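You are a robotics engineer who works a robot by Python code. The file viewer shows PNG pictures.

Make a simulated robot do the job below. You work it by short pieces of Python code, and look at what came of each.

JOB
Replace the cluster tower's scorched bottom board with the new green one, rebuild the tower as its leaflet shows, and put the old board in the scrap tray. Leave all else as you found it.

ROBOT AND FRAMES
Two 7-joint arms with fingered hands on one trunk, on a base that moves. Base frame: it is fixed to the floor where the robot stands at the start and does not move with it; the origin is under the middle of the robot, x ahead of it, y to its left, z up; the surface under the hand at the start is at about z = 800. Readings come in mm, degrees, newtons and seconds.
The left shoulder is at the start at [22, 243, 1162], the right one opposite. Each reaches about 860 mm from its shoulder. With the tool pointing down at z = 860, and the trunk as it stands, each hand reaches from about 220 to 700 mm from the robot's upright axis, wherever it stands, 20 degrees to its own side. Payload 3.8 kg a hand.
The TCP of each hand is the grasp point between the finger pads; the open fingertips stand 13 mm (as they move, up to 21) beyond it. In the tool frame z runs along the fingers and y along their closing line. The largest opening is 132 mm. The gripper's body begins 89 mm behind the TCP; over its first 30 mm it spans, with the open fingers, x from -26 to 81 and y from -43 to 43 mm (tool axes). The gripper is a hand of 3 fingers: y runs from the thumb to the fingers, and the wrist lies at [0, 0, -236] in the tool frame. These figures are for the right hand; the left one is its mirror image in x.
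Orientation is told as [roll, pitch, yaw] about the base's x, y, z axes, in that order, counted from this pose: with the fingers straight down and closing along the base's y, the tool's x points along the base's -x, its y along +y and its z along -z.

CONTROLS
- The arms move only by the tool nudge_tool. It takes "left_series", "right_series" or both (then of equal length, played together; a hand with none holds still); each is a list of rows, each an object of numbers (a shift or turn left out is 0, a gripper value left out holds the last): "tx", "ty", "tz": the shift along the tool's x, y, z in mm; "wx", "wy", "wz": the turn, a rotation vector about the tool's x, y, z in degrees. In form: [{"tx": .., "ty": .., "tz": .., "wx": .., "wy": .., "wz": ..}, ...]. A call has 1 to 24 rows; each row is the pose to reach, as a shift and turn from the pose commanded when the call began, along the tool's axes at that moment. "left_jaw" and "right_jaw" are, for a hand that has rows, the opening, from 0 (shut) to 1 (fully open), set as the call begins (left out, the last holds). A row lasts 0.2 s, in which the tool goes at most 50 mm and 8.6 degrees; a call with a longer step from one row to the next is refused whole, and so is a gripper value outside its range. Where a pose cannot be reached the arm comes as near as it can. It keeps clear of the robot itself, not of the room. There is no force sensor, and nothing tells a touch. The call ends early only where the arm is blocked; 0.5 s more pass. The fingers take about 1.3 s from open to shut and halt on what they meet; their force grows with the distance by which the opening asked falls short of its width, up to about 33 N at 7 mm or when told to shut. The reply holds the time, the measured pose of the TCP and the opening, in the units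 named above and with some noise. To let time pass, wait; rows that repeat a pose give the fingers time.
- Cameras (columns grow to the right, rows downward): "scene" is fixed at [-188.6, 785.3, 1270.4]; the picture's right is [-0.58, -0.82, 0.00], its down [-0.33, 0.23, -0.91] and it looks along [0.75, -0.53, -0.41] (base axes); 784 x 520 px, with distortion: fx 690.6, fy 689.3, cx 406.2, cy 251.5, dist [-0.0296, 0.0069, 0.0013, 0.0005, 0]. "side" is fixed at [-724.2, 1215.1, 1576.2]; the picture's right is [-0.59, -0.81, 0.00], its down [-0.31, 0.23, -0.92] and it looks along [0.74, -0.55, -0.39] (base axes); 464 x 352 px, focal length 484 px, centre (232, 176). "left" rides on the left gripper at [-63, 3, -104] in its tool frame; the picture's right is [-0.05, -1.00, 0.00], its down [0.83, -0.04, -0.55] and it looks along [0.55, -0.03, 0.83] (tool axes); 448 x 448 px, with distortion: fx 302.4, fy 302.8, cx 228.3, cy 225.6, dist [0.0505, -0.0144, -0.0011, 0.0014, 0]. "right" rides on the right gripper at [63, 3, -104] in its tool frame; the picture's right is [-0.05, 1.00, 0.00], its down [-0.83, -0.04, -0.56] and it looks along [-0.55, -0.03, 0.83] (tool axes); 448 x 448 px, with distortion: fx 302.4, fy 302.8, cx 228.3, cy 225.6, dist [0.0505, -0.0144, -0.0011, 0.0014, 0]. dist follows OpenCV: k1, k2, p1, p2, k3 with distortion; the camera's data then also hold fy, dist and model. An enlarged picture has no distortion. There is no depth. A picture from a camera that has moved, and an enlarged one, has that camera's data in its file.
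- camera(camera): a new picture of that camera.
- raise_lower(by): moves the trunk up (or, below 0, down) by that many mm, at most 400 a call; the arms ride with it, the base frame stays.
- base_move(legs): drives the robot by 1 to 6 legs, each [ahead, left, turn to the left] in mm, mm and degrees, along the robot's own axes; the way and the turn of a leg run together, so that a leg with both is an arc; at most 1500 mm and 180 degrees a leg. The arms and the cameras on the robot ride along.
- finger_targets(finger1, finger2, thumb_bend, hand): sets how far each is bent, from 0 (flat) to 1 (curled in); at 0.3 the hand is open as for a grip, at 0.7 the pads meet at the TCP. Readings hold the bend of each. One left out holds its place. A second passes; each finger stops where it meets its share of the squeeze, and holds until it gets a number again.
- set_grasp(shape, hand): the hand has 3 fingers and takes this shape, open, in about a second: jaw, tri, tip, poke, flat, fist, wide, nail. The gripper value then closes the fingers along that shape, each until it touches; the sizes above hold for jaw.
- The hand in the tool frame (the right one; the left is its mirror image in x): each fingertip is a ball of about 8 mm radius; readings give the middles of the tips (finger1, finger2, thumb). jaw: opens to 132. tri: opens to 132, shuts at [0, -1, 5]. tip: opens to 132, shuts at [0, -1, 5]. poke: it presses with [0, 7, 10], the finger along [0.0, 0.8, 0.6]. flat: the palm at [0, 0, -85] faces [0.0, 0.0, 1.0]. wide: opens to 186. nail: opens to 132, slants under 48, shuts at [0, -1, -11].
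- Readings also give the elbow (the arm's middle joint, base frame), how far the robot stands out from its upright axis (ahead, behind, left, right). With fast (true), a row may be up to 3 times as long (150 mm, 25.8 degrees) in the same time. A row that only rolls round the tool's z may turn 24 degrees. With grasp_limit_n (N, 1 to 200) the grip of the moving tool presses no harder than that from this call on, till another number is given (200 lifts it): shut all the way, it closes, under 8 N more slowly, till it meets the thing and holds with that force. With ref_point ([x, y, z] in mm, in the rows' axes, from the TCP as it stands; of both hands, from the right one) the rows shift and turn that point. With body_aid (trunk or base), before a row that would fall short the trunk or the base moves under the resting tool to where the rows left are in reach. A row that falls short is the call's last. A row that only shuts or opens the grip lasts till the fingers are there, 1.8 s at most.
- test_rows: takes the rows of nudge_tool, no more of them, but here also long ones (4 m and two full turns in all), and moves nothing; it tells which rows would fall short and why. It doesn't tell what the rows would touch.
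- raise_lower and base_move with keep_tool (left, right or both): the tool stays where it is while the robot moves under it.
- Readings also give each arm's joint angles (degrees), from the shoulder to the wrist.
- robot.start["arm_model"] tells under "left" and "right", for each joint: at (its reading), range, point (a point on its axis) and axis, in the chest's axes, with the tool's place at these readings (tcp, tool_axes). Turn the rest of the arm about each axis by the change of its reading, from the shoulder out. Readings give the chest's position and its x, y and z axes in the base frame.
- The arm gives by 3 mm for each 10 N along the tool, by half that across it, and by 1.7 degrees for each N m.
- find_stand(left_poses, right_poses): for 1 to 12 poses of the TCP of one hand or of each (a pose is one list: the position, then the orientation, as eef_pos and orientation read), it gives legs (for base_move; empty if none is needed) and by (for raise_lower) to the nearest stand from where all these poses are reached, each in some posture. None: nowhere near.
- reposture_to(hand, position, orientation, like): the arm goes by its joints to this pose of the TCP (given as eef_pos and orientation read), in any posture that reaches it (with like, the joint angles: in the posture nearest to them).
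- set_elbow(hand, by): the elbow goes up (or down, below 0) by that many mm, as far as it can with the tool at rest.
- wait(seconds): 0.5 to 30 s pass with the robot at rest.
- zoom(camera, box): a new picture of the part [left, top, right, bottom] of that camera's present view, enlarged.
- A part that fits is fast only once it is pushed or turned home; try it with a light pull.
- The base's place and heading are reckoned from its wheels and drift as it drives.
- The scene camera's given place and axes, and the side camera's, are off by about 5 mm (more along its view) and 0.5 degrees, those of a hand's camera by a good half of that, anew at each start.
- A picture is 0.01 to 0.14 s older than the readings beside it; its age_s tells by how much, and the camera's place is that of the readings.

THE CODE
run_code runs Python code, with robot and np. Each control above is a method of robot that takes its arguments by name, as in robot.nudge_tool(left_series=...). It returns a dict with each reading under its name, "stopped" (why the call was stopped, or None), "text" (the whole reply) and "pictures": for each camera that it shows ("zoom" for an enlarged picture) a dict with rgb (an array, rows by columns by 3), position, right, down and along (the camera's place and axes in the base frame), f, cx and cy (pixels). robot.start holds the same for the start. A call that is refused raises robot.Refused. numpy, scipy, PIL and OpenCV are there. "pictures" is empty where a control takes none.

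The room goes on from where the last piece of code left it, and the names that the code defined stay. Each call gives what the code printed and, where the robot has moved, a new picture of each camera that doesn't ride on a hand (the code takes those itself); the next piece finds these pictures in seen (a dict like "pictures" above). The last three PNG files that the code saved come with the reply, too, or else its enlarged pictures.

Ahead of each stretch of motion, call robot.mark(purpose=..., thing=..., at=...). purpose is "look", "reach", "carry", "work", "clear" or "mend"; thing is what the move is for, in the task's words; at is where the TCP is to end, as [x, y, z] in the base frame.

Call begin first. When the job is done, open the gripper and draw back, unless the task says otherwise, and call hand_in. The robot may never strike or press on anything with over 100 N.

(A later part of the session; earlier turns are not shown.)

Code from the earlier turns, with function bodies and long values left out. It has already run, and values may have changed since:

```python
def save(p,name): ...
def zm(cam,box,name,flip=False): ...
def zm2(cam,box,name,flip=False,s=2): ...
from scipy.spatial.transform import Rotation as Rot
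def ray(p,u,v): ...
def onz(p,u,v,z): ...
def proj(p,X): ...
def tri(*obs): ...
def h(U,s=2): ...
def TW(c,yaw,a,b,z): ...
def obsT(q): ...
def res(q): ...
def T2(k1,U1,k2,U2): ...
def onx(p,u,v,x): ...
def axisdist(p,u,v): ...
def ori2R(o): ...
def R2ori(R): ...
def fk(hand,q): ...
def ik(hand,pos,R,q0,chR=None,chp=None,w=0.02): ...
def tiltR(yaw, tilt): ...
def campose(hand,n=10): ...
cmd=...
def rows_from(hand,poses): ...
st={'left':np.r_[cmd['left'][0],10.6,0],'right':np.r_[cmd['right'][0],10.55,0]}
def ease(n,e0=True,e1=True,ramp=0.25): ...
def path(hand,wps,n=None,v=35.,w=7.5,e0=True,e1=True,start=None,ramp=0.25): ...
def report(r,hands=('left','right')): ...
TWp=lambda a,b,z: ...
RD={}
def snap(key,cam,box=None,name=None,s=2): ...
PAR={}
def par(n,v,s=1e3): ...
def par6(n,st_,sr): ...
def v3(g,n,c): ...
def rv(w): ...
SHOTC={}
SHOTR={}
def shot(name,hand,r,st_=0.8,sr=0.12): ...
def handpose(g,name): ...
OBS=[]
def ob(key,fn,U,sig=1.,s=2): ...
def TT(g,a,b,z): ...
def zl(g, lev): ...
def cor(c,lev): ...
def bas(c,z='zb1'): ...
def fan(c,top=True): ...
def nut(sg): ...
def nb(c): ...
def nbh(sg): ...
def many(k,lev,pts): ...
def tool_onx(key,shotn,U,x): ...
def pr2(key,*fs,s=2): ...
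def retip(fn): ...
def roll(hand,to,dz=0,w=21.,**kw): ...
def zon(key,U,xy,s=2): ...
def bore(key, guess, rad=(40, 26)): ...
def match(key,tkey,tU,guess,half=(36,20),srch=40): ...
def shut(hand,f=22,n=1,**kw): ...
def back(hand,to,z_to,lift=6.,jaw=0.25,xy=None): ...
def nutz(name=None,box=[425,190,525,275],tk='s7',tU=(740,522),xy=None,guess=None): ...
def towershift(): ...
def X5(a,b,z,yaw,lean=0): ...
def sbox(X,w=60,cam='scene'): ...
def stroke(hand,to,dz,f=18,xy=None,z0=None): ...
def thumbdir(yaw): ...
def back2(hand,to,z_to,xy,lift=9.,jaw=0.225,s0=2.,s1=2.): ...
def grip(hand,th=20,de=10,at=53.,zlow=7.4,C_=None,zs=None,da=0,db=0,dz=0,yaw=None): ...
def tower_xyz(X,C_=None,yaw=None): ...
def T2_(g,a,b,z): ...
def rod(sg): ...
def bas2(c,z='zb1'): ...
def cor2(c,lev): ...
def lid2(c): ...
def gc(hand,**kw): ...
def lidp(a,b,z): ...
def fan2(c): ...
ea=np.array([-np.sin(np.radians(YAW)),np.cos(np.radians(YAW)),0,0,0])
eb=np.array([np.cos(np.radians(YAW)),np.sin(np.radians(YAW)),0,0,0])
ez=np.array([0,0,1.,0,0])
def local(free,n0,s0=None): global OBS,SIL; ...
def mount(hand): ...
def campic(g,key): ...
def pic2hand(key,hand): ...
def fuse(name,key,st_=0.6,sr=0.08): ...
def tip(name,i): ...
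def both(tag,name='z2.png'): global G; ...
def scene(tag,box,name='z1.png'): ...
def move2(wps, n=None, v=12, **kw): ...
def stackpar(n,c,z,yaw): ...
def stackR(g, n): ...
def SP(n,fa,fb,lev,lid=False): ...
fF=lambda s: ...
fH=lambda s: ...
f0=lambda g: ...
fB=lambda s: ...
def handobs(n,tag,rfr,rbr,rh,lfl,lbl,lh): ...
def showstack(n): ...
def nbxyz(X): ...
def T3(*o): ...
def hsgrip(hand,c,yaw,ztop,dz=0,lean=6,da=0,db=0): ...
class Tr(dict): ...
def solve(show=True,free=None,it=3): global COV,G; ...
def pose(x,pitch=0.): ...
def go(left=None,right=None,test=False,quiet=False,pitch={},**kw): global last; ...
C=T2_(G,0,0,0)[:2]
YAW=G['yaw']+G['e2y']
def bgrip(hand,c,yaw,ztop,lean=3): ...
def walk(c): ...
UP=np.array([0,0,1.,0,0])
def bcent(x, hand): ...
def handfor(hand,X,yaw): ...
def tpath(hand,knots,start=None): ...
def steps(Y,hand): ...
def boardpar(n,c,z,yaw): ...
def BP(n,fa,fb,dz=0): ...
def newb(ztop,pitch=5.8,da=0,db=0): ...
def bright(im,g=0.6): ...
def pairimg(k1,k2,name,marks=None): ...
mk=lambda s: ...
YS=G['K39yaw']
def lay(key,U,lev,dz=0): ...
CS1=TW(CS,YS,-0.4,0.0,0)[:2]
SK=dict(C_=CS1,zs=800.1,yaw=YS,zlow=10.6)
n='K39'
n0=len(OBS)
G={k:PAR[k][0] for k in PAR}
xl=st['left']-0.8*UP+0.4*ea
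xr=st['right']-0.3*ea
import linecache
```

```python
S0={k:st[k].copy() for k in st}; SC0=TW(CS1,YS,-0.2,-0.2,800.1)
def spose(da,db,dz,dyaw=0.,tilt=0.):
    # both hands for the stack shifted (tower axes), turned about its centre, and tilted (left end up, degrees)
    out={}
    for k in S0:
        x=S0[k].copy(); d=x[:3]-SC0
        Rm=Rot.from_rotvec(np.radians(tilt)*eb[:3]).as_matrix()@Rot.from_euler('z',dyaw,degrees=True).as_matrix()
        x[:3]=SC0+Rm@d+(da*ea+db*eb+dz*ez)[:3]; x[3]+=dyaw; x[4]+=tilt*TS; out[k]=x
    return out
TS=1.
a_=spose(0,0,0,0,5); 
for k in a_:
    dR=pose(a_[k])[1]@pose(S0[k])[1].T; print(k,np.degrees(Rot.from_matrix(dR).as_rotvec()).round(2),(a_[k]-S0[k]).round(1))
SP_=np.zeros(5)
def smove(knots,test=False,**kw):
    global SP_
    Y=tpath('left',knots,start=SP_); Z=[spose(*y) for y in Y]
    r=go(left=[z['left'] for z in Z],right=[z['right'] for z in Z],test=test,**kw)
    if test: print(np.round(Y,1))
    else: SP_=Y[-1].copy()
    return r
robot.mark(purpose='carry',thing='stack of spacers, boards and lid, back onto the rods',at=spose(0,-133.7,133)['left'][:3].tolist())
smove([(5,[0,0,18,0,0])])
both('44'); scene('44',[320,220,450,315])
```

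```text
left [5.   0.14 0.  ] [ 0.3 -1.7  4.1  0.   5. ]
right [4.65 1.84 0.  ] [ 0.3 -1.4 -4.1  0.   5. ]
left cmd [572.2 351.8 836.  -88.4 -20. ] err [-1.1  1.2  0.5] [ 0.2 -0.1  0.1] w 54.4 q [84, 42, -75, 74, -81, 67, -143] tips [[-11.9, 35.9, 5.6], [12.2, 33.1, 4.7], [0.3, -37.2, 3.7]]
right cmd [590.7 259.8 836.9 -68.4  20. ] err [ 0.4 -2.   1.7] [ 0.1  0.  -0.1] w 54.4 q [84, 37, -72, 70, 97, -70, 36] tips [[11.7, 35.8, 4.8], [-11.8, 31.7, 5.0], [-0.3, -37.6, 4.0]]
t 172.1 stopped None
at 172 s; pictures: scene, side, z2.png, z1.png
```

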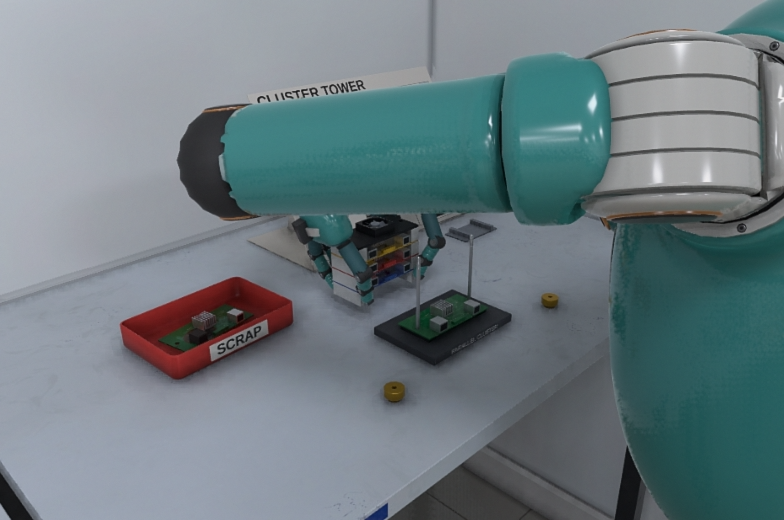

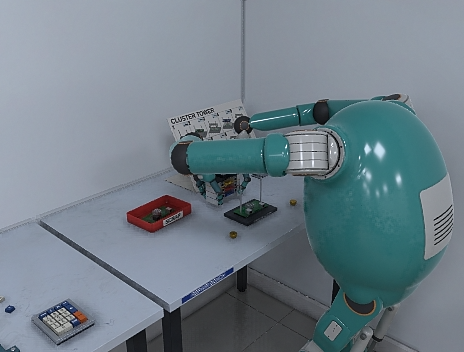

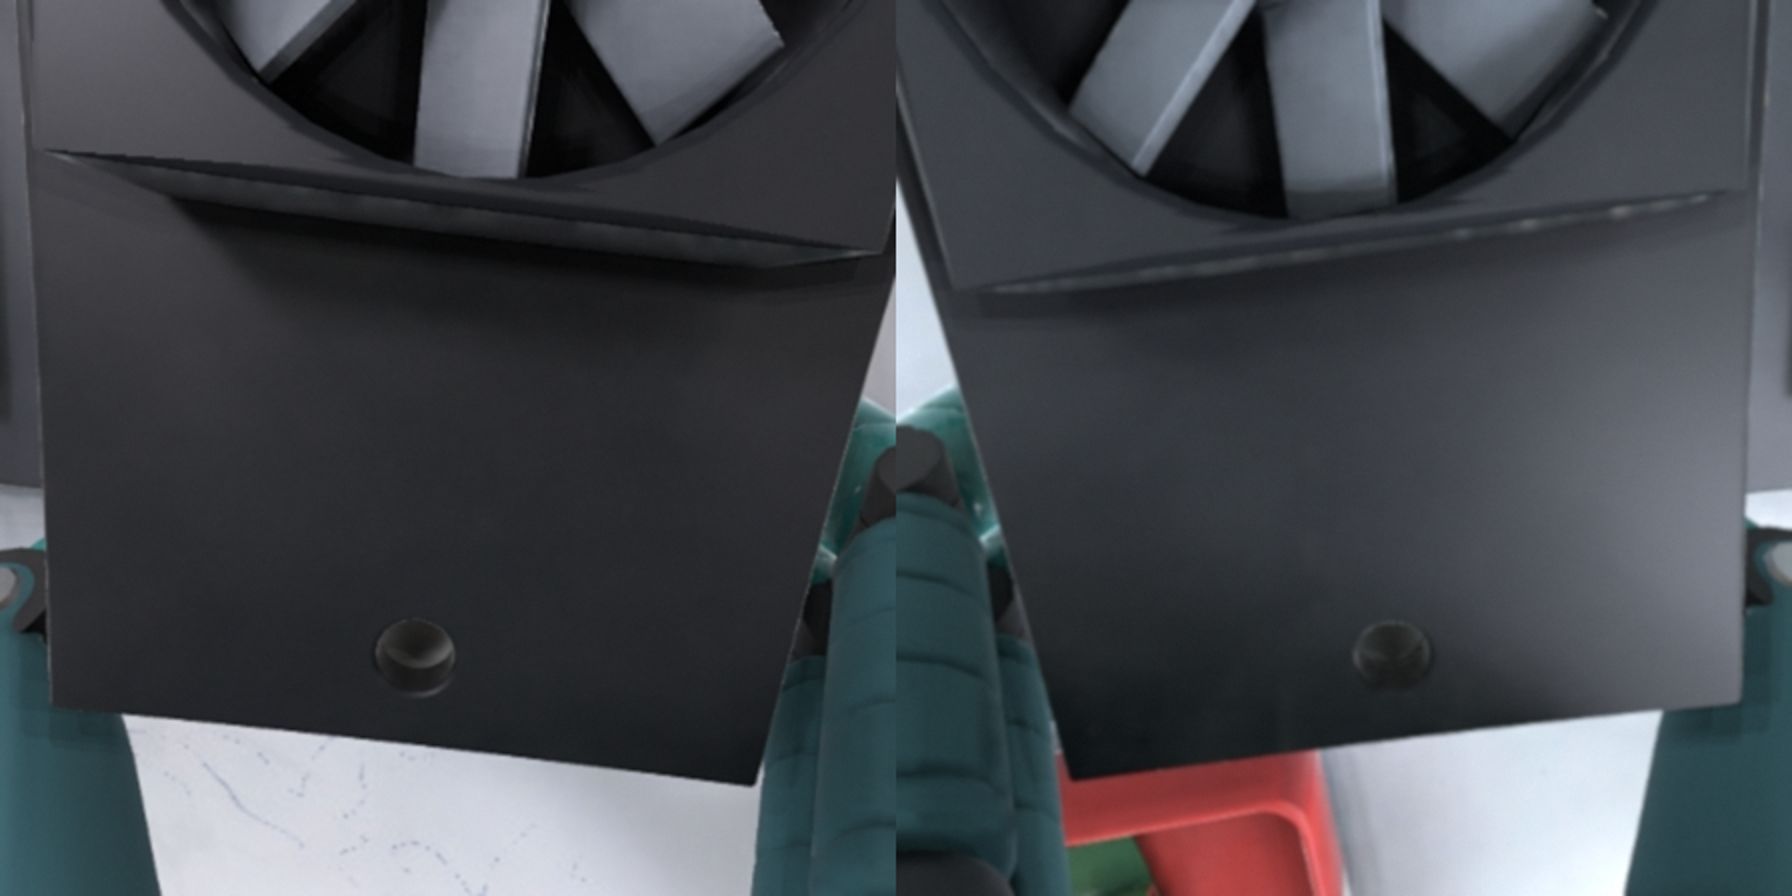

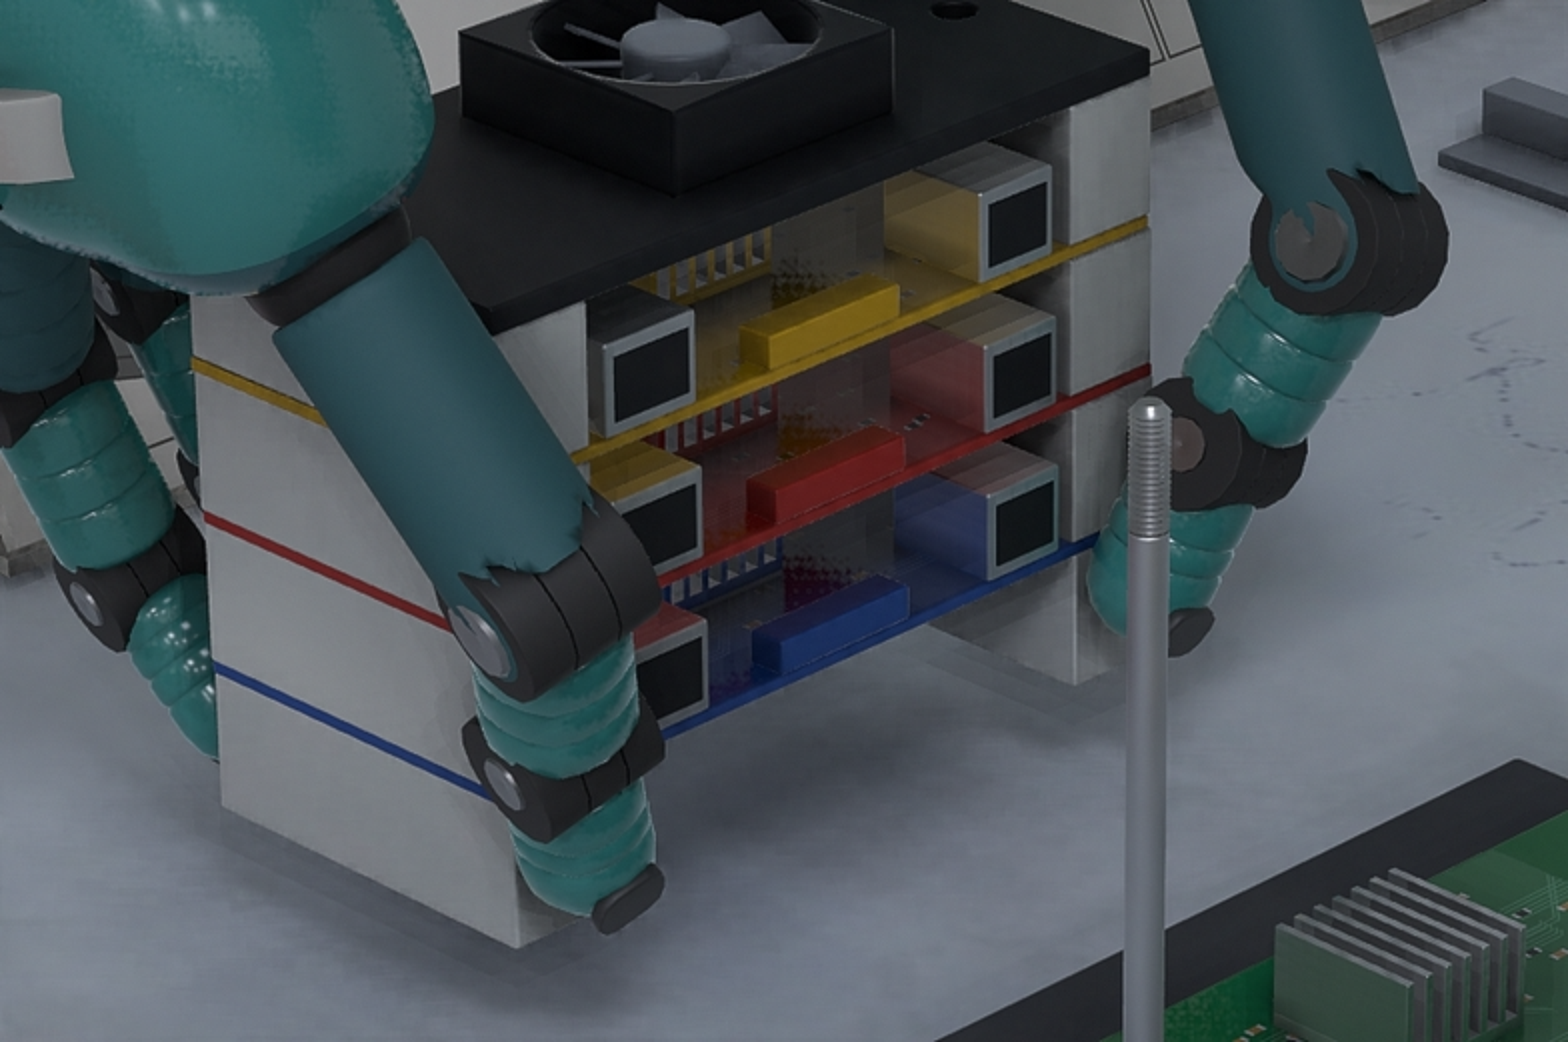

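```python
kn=[(7,[0,-3,84,0,0]),(11,[0,-27,127,-0.05,-0.15]),(16,[0,-92,137,-0.2,-0.4]),(20,[0,-128,135,-0.3,-0.55]),(23,[0,-133.7,131.5,-0.3,-0.6])]
r=smove(kn,test=True)
if 'every row is in reach' in r['text']: smove(kn)
both('45'); scene('45',[380,150,520,290])
```

```text
23 rows: every row is in reach
left fingertips at the last pose, as now bent (base frame): [[477.0, 315.0, 949.0], [474.0, 337.0, 940.0], [404.0, 325.0, 945.0]]
right fingertips at the last pose, as now bent (base frame): [[489.0, 259.0, 951.0], [493.0, 236.0, 943.0], [425.0, 222.0, 948.0]]
[[   0.    -0.1   20.4    0.     0. ]
 [   0.    -0.2   27.     0.     0. ]
 [   0.    -0.5   36.6    0.     0. ]
 [   0.    -1.    48.1    0.     0. ]
 [   0.    -1.5   60.6    0.     0. ]
 [   0.    -2.2   72.9    0.     0. ]
 [   0.    -3.    84.     0.     0. ]
 [   0.    -5.7   95.8   -0.    -0. ]
 [   0.   -11.4  108.8   -0.    -0.1]
 [   0.   -18.9  120.2   -0.    -0.1]
 [   0.   -27.   127.    -0.    -0.2]
 [   0.   -37.3  130.3   -0.1   -0.2]
 [   0.   -50.6  133.    -0.1   -0.2]
 [   0.   -65.4  135.1   -0.1   -0.3]
 [   0.   -79.8  136.5   -0.2   -0.4]
 [   0.   -92.   137.    -0.2   -0.4]
 [   0.  -103.   136.8   -0.2   -0.4]
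 [   0.  -113.8  136.4   -0.3   -0.5]
 [   0.  -122.6  135.7   -0.3   -0.5]
 [   0.  -128.   135.    -0.3   -0.6]
 [   0.  -130.8  133.8   -0.3   -0.6]
 [   0.  -132.9  132.2   -0.3   -0.6]
 [   0.  -133.7  131.5   -0.3   -0.6]]
left cmd [441.  327.1 949.  -88.7 -20.6] err [ 0.7 -0.   1. ] [ 0.1  0.2 -0.1] w 53.8 q [90, 59, -72, 114, -80, 68, -117] tips [[-12.0, 36.3, 6.3], [12.1, 31.7, 4.6], [0.3, -37.2, 3.7]]
right cmd [459.1 235.1 950.9 -68.7  19.4] err [ 0.9 -1.8 -0.9] [-0.1 -0.  -0.3] w 53.9 q [89, 53, -68, 112, 97, -73, 65] tips [[11.5, 35.6, 5.7], [-12.6, 32.5, 4.7], [-0.3, -37.6, 4.0]]
t 177.2 stopped None
at 177 s; pictures: scene, side, z2.png, z1.png
```

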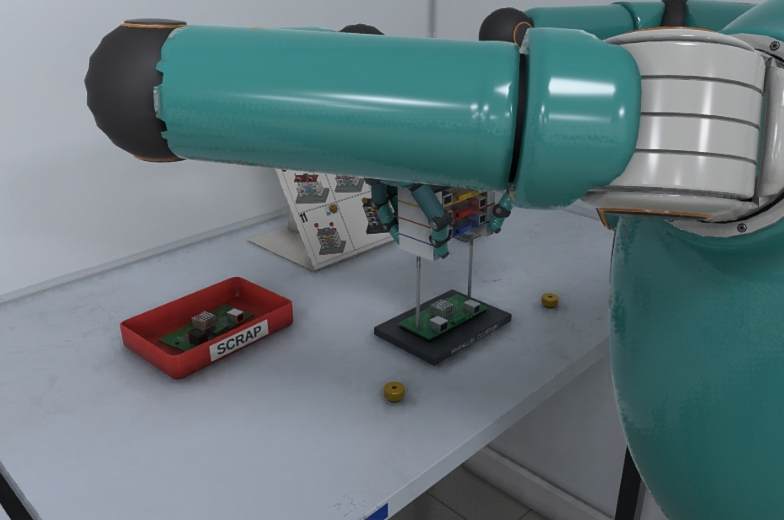

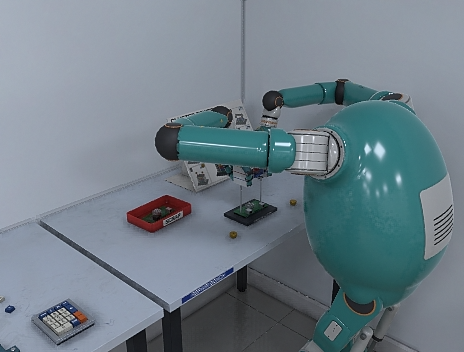

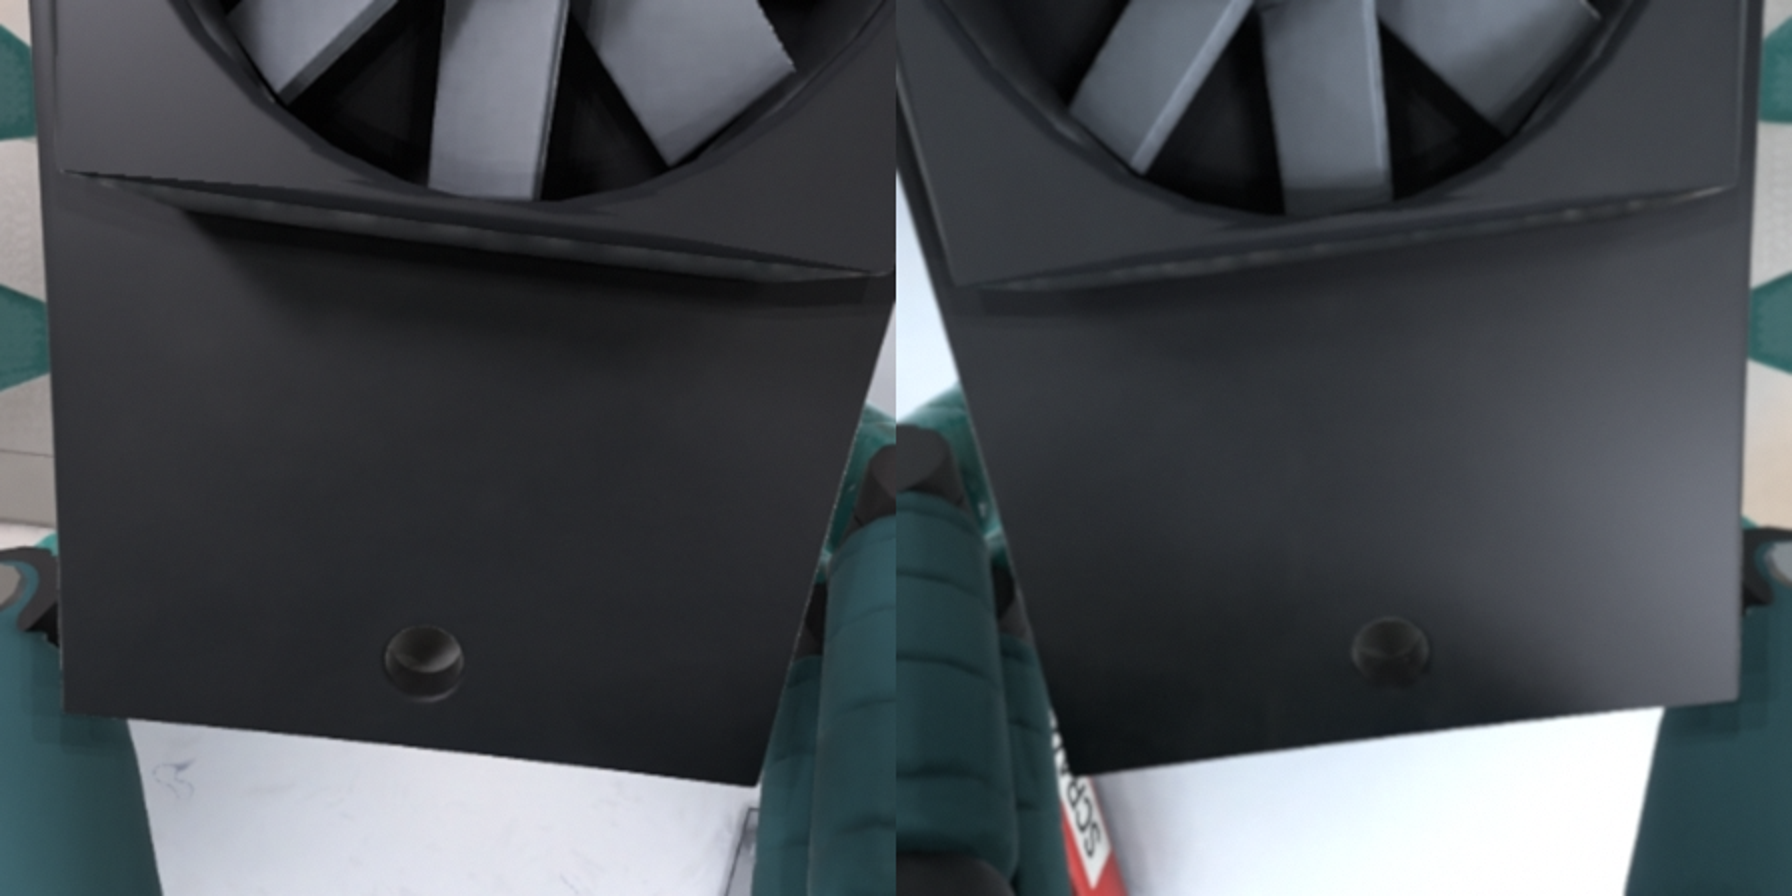

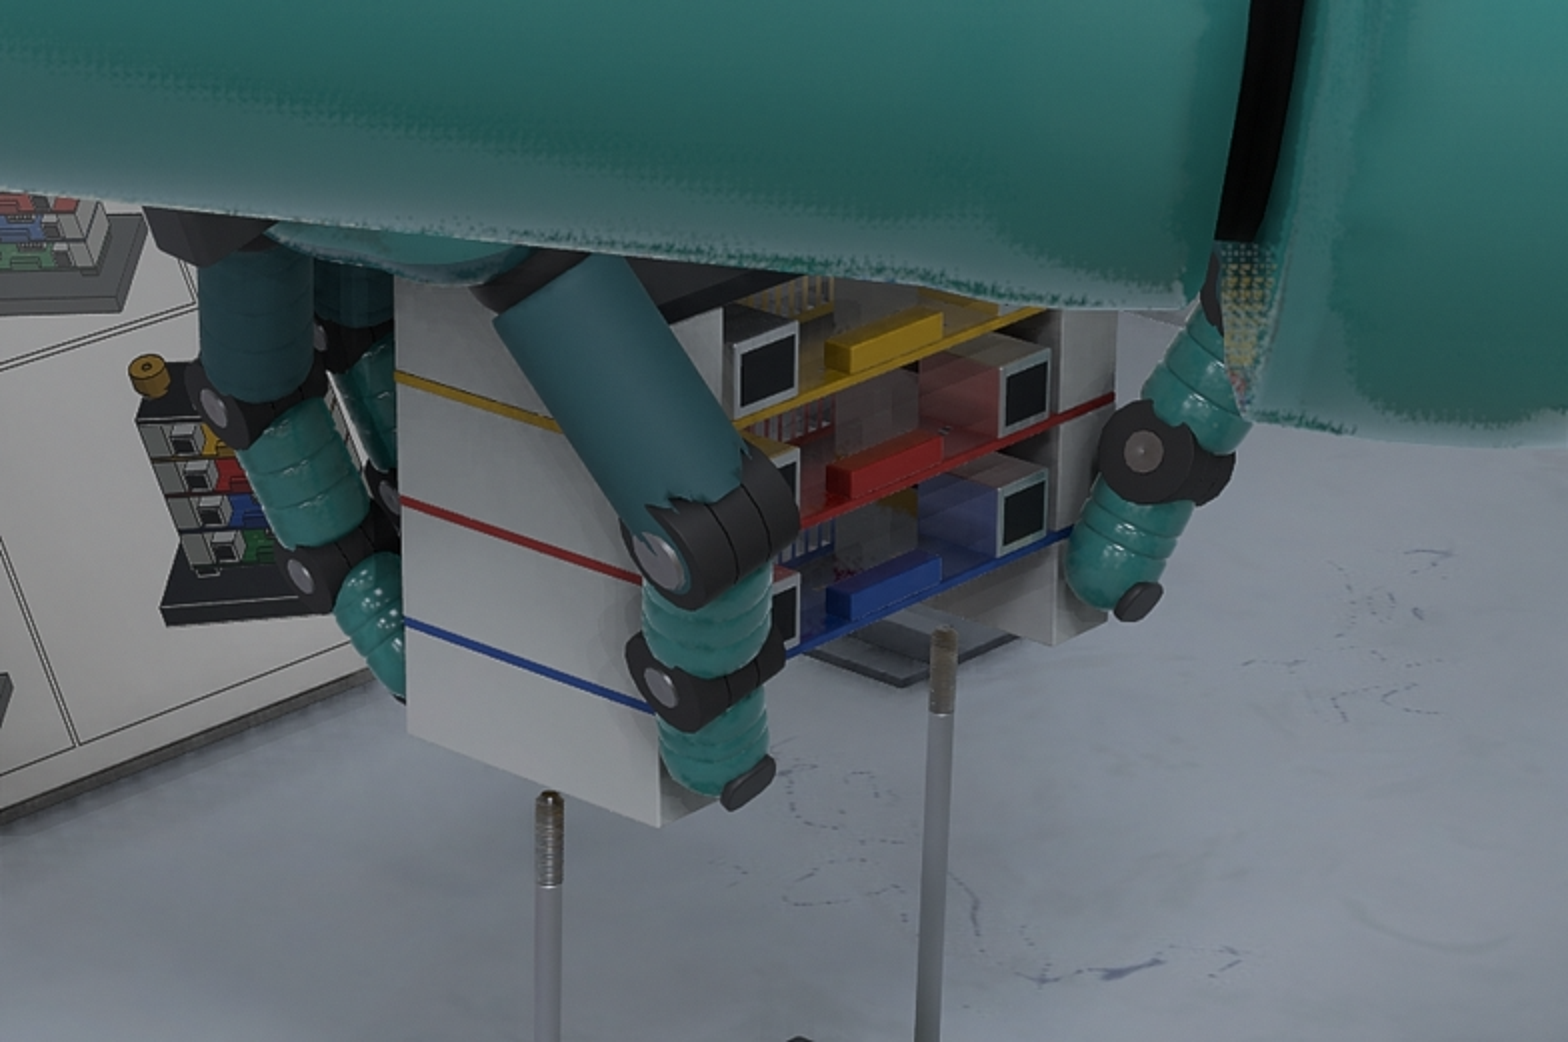

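```python
def avgshot(tag,N=12):
    for hd,c in(('right','R'),('left','L')):
        ps=[];Rs=[]
        for i in range(N):
            snap('tmpa',hd); p,R=pic2hand('tmpa',hd); ps.append(p);Rs.append(R)
        ps=np.array(ps); R=Rot.from_matrix(np.array(Rs)).mean().as_matrix(); name=c+tag
        print(hd,'mean-cmd',(ps.mean(0)-cmd[hd][0]).round(2),'sd',ps.std(0).round(2),np.degrees(Rot.from_matrix(R@cmd[hd][1].T).as_rotvec()).round(2))
        if ps.std(0).max()>0.1:
            SHOTC[name]=ps.mean(0); SHOTR[name]=(hd,R,SHOTR[name][2])
            for i in range(3): PAR[f'{name}_t{i}']=[0.,0.,0.4]; PAR[f'{name}_r{i}']=[0.,0.,0.06]
avgshot('45')
scene('45L',[388,228,454,272],'z1.png'); scene('45R',[450,208,510,248],'z3.png')
print(robot.camera(camera='scene').get('clock'))
```

```text
right mean-cmd [ 1.55 -3.31  0.45] sd [0. 0. 0.] [-0.17 -0.08 -0.19]
left mean-cmd [-0.43  0.31 -0.52] sd [0. 0. 0.] [ 0.02  0.19 -0.26]
None
at 177 s; pictures: z1.png, z3.png
```

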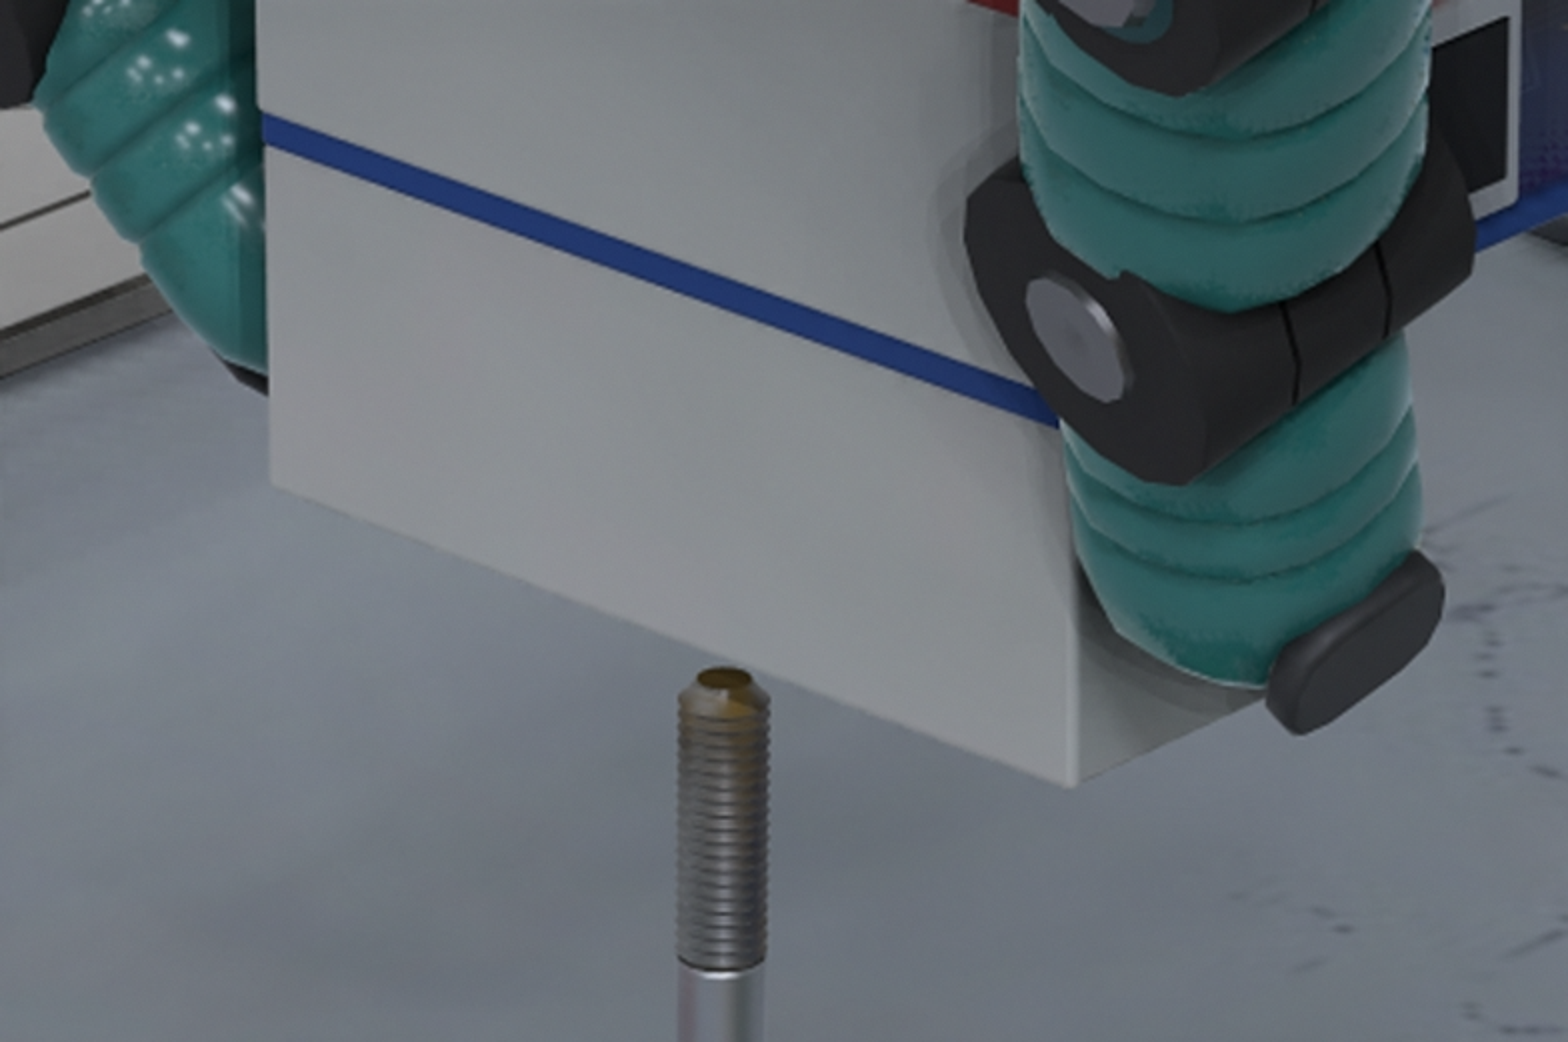

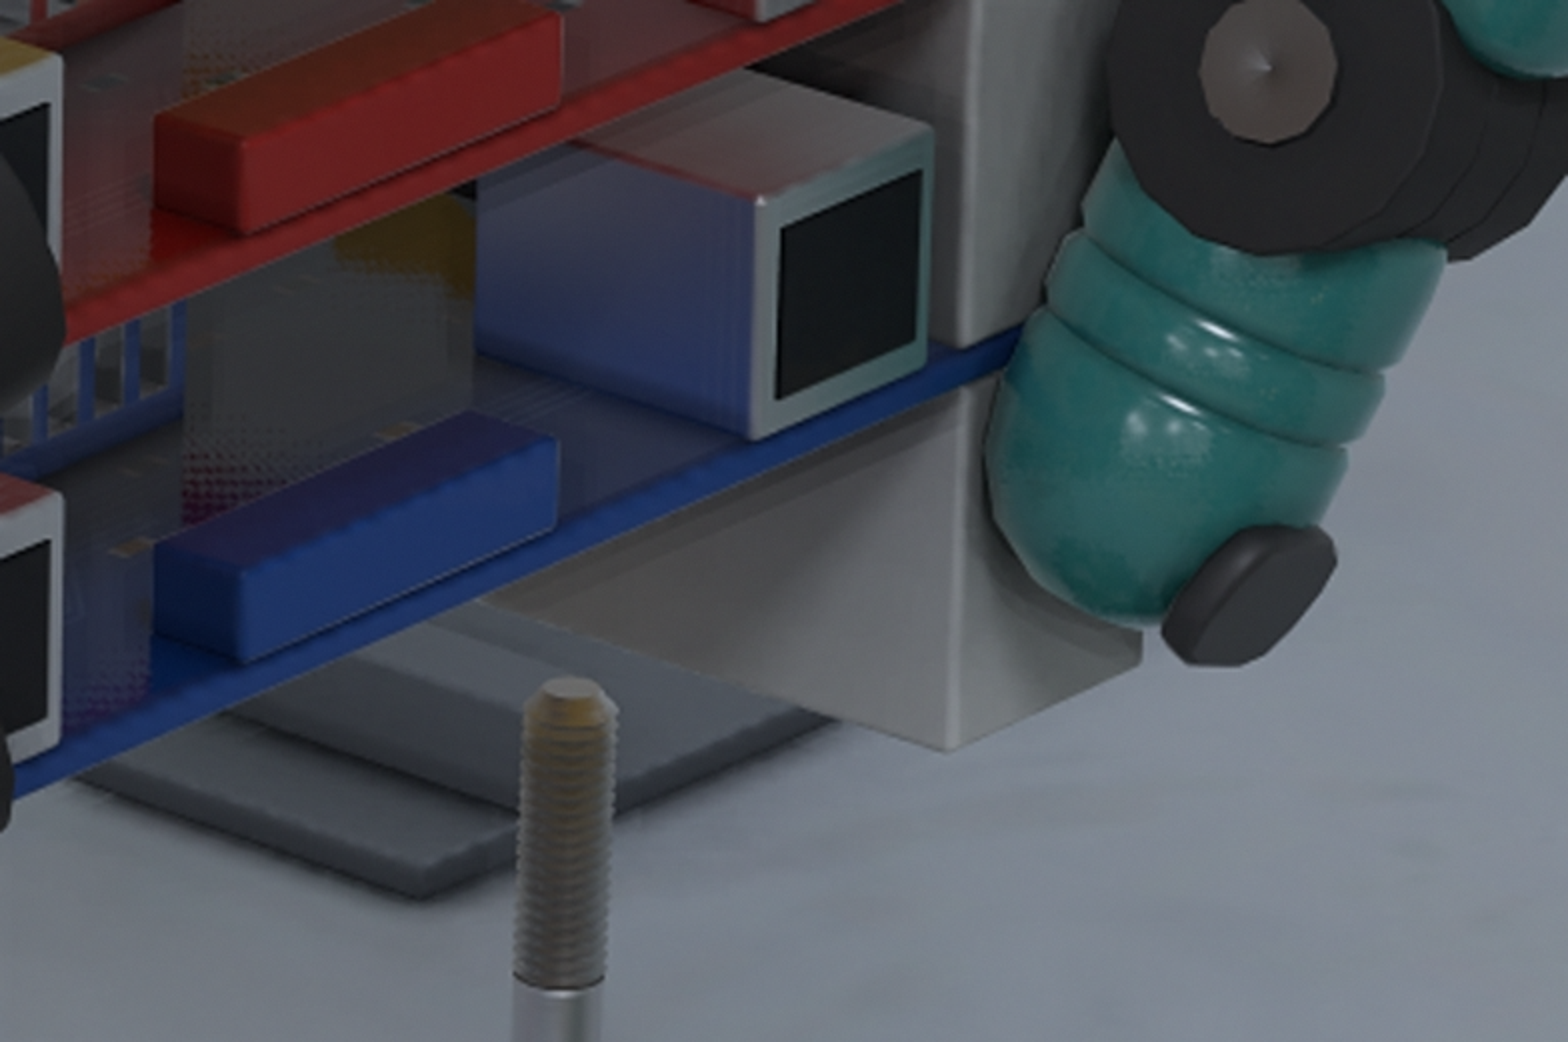

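```python
n='K45'; stackpar(n,C,931.,YAW); PAR[n+'la']=[1.4,1.4,0.5]; PAR[n+'lb']=[-0.5,-0.5,0.4]; PAR[n+'ly']=[-0.2,-0.2,0.25]; n0=len(OBS)
handobs(n,'45',(64,712),(756,787),(424,663),(1738,700),(1072,776),(1390,652))
ob('l45',SP(n,fF(1),fF(1),'fan',1),(955-896,286),3); ob('l45',SP(n,fF(1),fF(-1),'fan',1),(1736-896,187),3)
ob('r45',SP(n,fF(-1),fF(-1),'fan',1),(58,170),3); ob('r45',SP(n,fF(-1),fF(1),'fan',1),(890,274),3)
for k,fn,U,s in [('s45L',SP(n,1,1,'0t'),(268,485),2),('s45L',SP(n,1,-1,'0t'),(1072,791),2),('s45L',SP(n,1,1,'1t'),(259,113),3),('s45L',rod(1),(725,679),1),
   ('s45R',SP(n,fB(-1),-1,'0t'),(948,754),2),('s45R',SP(n,-1,-1,'0t'),(1144,660),2),('s45R',rod(-1),(572,689),1)]: ob(k,fn,U,s)
G={k:PAR[k][0] for k in PAR}
local(lambda k:k.startswith(n) or k.startswith('R45_') or k.startswith('L45_'),n0); showstack(n)
solve(show=False); showstack(n); print('rods',[tower_xyz(rod(s)(G)).round(2).tolist() for s in(1,-1)])
for hd,sh in(('left','L45'),('right','R45')):
    p,R=handpose(G,sh); print(hd,'actual-cmd',(p-cmd[hd][0]).round(2),'vs reading',v3(G,sh,'t').round(2))
showstack('K26')
for hd,sh in(('left','L26'),('right','R26')):
    p,R=handpose(G,sh); print(hd,'actual-cmd',(p-RD['r26']['st'][hd][:3]).round(2),'vs reading',v3(G,sh,'t').round(2))
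```

```text
res [('r45', [-1.5, 0.1]), ('r45', [0.4, 0.7]), ('r45', [-0.0, -0.3]), ('l45', [-1.3, -1.9]), ('l45', [-1.1, 0.3]), ('l45', [0.3, 1.6]), ('l45', [1.7, -0.2]), ('l45', [0.2, -2.6]), ('r45', [1.7, -2.5]), ('r45', [-1.0, -1.2]), ('s45L', [1.9, 3.3]), ('s45L', [-2.1, -1.5]), ('s45L', [3.8, -4.0]), ('s45L', [-0.7, -0.8]), ('s45R', [5.4, -4.6]), ('s45R', [-6.9, 4.6]), ('s45R', [-4.1, -2.0])]
{'x': (np.float64(449.38), np.float64(0.47)), 'y': (np.float64(278.82), np.float64(0.39)), 'z': (np.float64(930.77), np.float64(0.24)), 'yaw': (np.float64(11.21), np.float64(0.14)), 'ra': (np.float64(0.44), np.float64(0.22)), 'rb': (np.float64(-0.82), np.float64(0.13)), 'la': (np.float64(1.33), np.float64(0.4)), 'lb': (np.float64(-0.44), np.float64(0.35)), 'ly': (np.float64(-0.11), np.float64(0.18))} blk 44.7
0t holes (a,b,z) [[50.0, -1.05, 930.02], [-53.95, -0.23, 931.51]]
lid1 holes (a,b,z) [[52.61, -0.71, 1019.63], [-51.34, -0.11, 1021.12]]
{'x': (np.float64(449.3), np.float64(0.5)), 'y': (np.float64(278.8), np.float64(0.42)), 'z': (np.float64(930.83), np.float64(0.29)), 'yaw': (np.float64(11.16), np.float64(0.16)), 'ra': (np.float64(0.47), np.float64(0.23)), 'rb': (np.float64(-0.87), np.float64(0.14)), 'la': (np.float64(1.29), np.float64(0.41)), 'lb': (np.float64(-0.44), np.float64(0.35)), 'ly': (np.float64(-0.08), np.float64(0.18))} blk 44.15
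0t holes (a,b,z) [[50.02, -1.08, 930.04], [-53.97, -0.36, 931.61]]
lid1 holes (a,b,z) [[52.67, -0.72, 1019.63], [-51.32, -0.15, 1021.2]]
rods [[51.88, -0.05, 925.19], [-52.12, -0.11, 925.19]]
left actual-cmd [ 0.34 -0.31  0.07] vs reading [ 0.23 -0.45 -0.16]
right actual-cmd [ 0.83 -1.95 -0.02] vs reading [-0.4   0.59  0.2 ]
{'x': (np.float64(448.73), np.float64(0.81)), 'y': (np.float64(282.24), np.float64(0.7)), 'z': (np.float64(933.47), np.float64(0.4)), 'yaw': (np.float64(10.65), np.float64(0.46)), 'ra': (np.float64(0.09), np.float64(0.34)), 'rb': (np.float64(0.65), np.float64(0.34)), 'la': (np.float64(-0.06), np.float64(0.64)), 'lb': (np.float64(0.05), np.float64(0.63)), 'ly': (np.float64(-0.03), np.float64(0.42))} blk 44.15
0t holes (a,b,z) [[53.51, -0.53, 934.06], [-50.49, -0.74, 932.88]]
lid1 holes (a,b,z) [[52.44, -0.32, 1023.67], [-51.56, -0.59, 1022.49]]
left actual-cmd [0.81 0.49 0.44] vs reading [ 0.01 -0.3   0.13]
right actual-cmd [ 0.08 -0.69 -0.73] vs reading [ 0.03 -0.01  0.36]
at 177 s; pictures: none, as the robot has not moved
```

```python
t_=SP_+[1.4,0.85,-3.3,-0.4,0.85]
smove([(3,t_)])
both('46'); scene('46L',[388,228,454,272],'z1.png'); scene('46R',[450,208,510,248],'z3.png')
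```

```text
left cmd [442.  328.5 946.4 -89.1 -19.8] err [-0.8 -0.2  1.2] [-0.4  0.1  0.1] w 53.8 q [90, 59, -72, 114, -80, 68, -118] tips [[-12.1, 36.7, 6.5], [12.1, 31.7, 4.6], [0.3, -37.2, 3.7]]
right cmd [459.4 236.3 946.9 -69.1  20.2] err [ 1.  -1.5  1.1] [-0.4 -0.2 -0. ] w 53.9 q [88, 53, -68, 112, 97, -72, 65] tips [[11.5, 35.6, 5.7], [-12.6, 32.5, 4.7], [-0.3, -37.6, 4.0]]
t 178.2 stopped None
at 178 s; pictures: scene, side, z2.png, z1.png, z3.png
```

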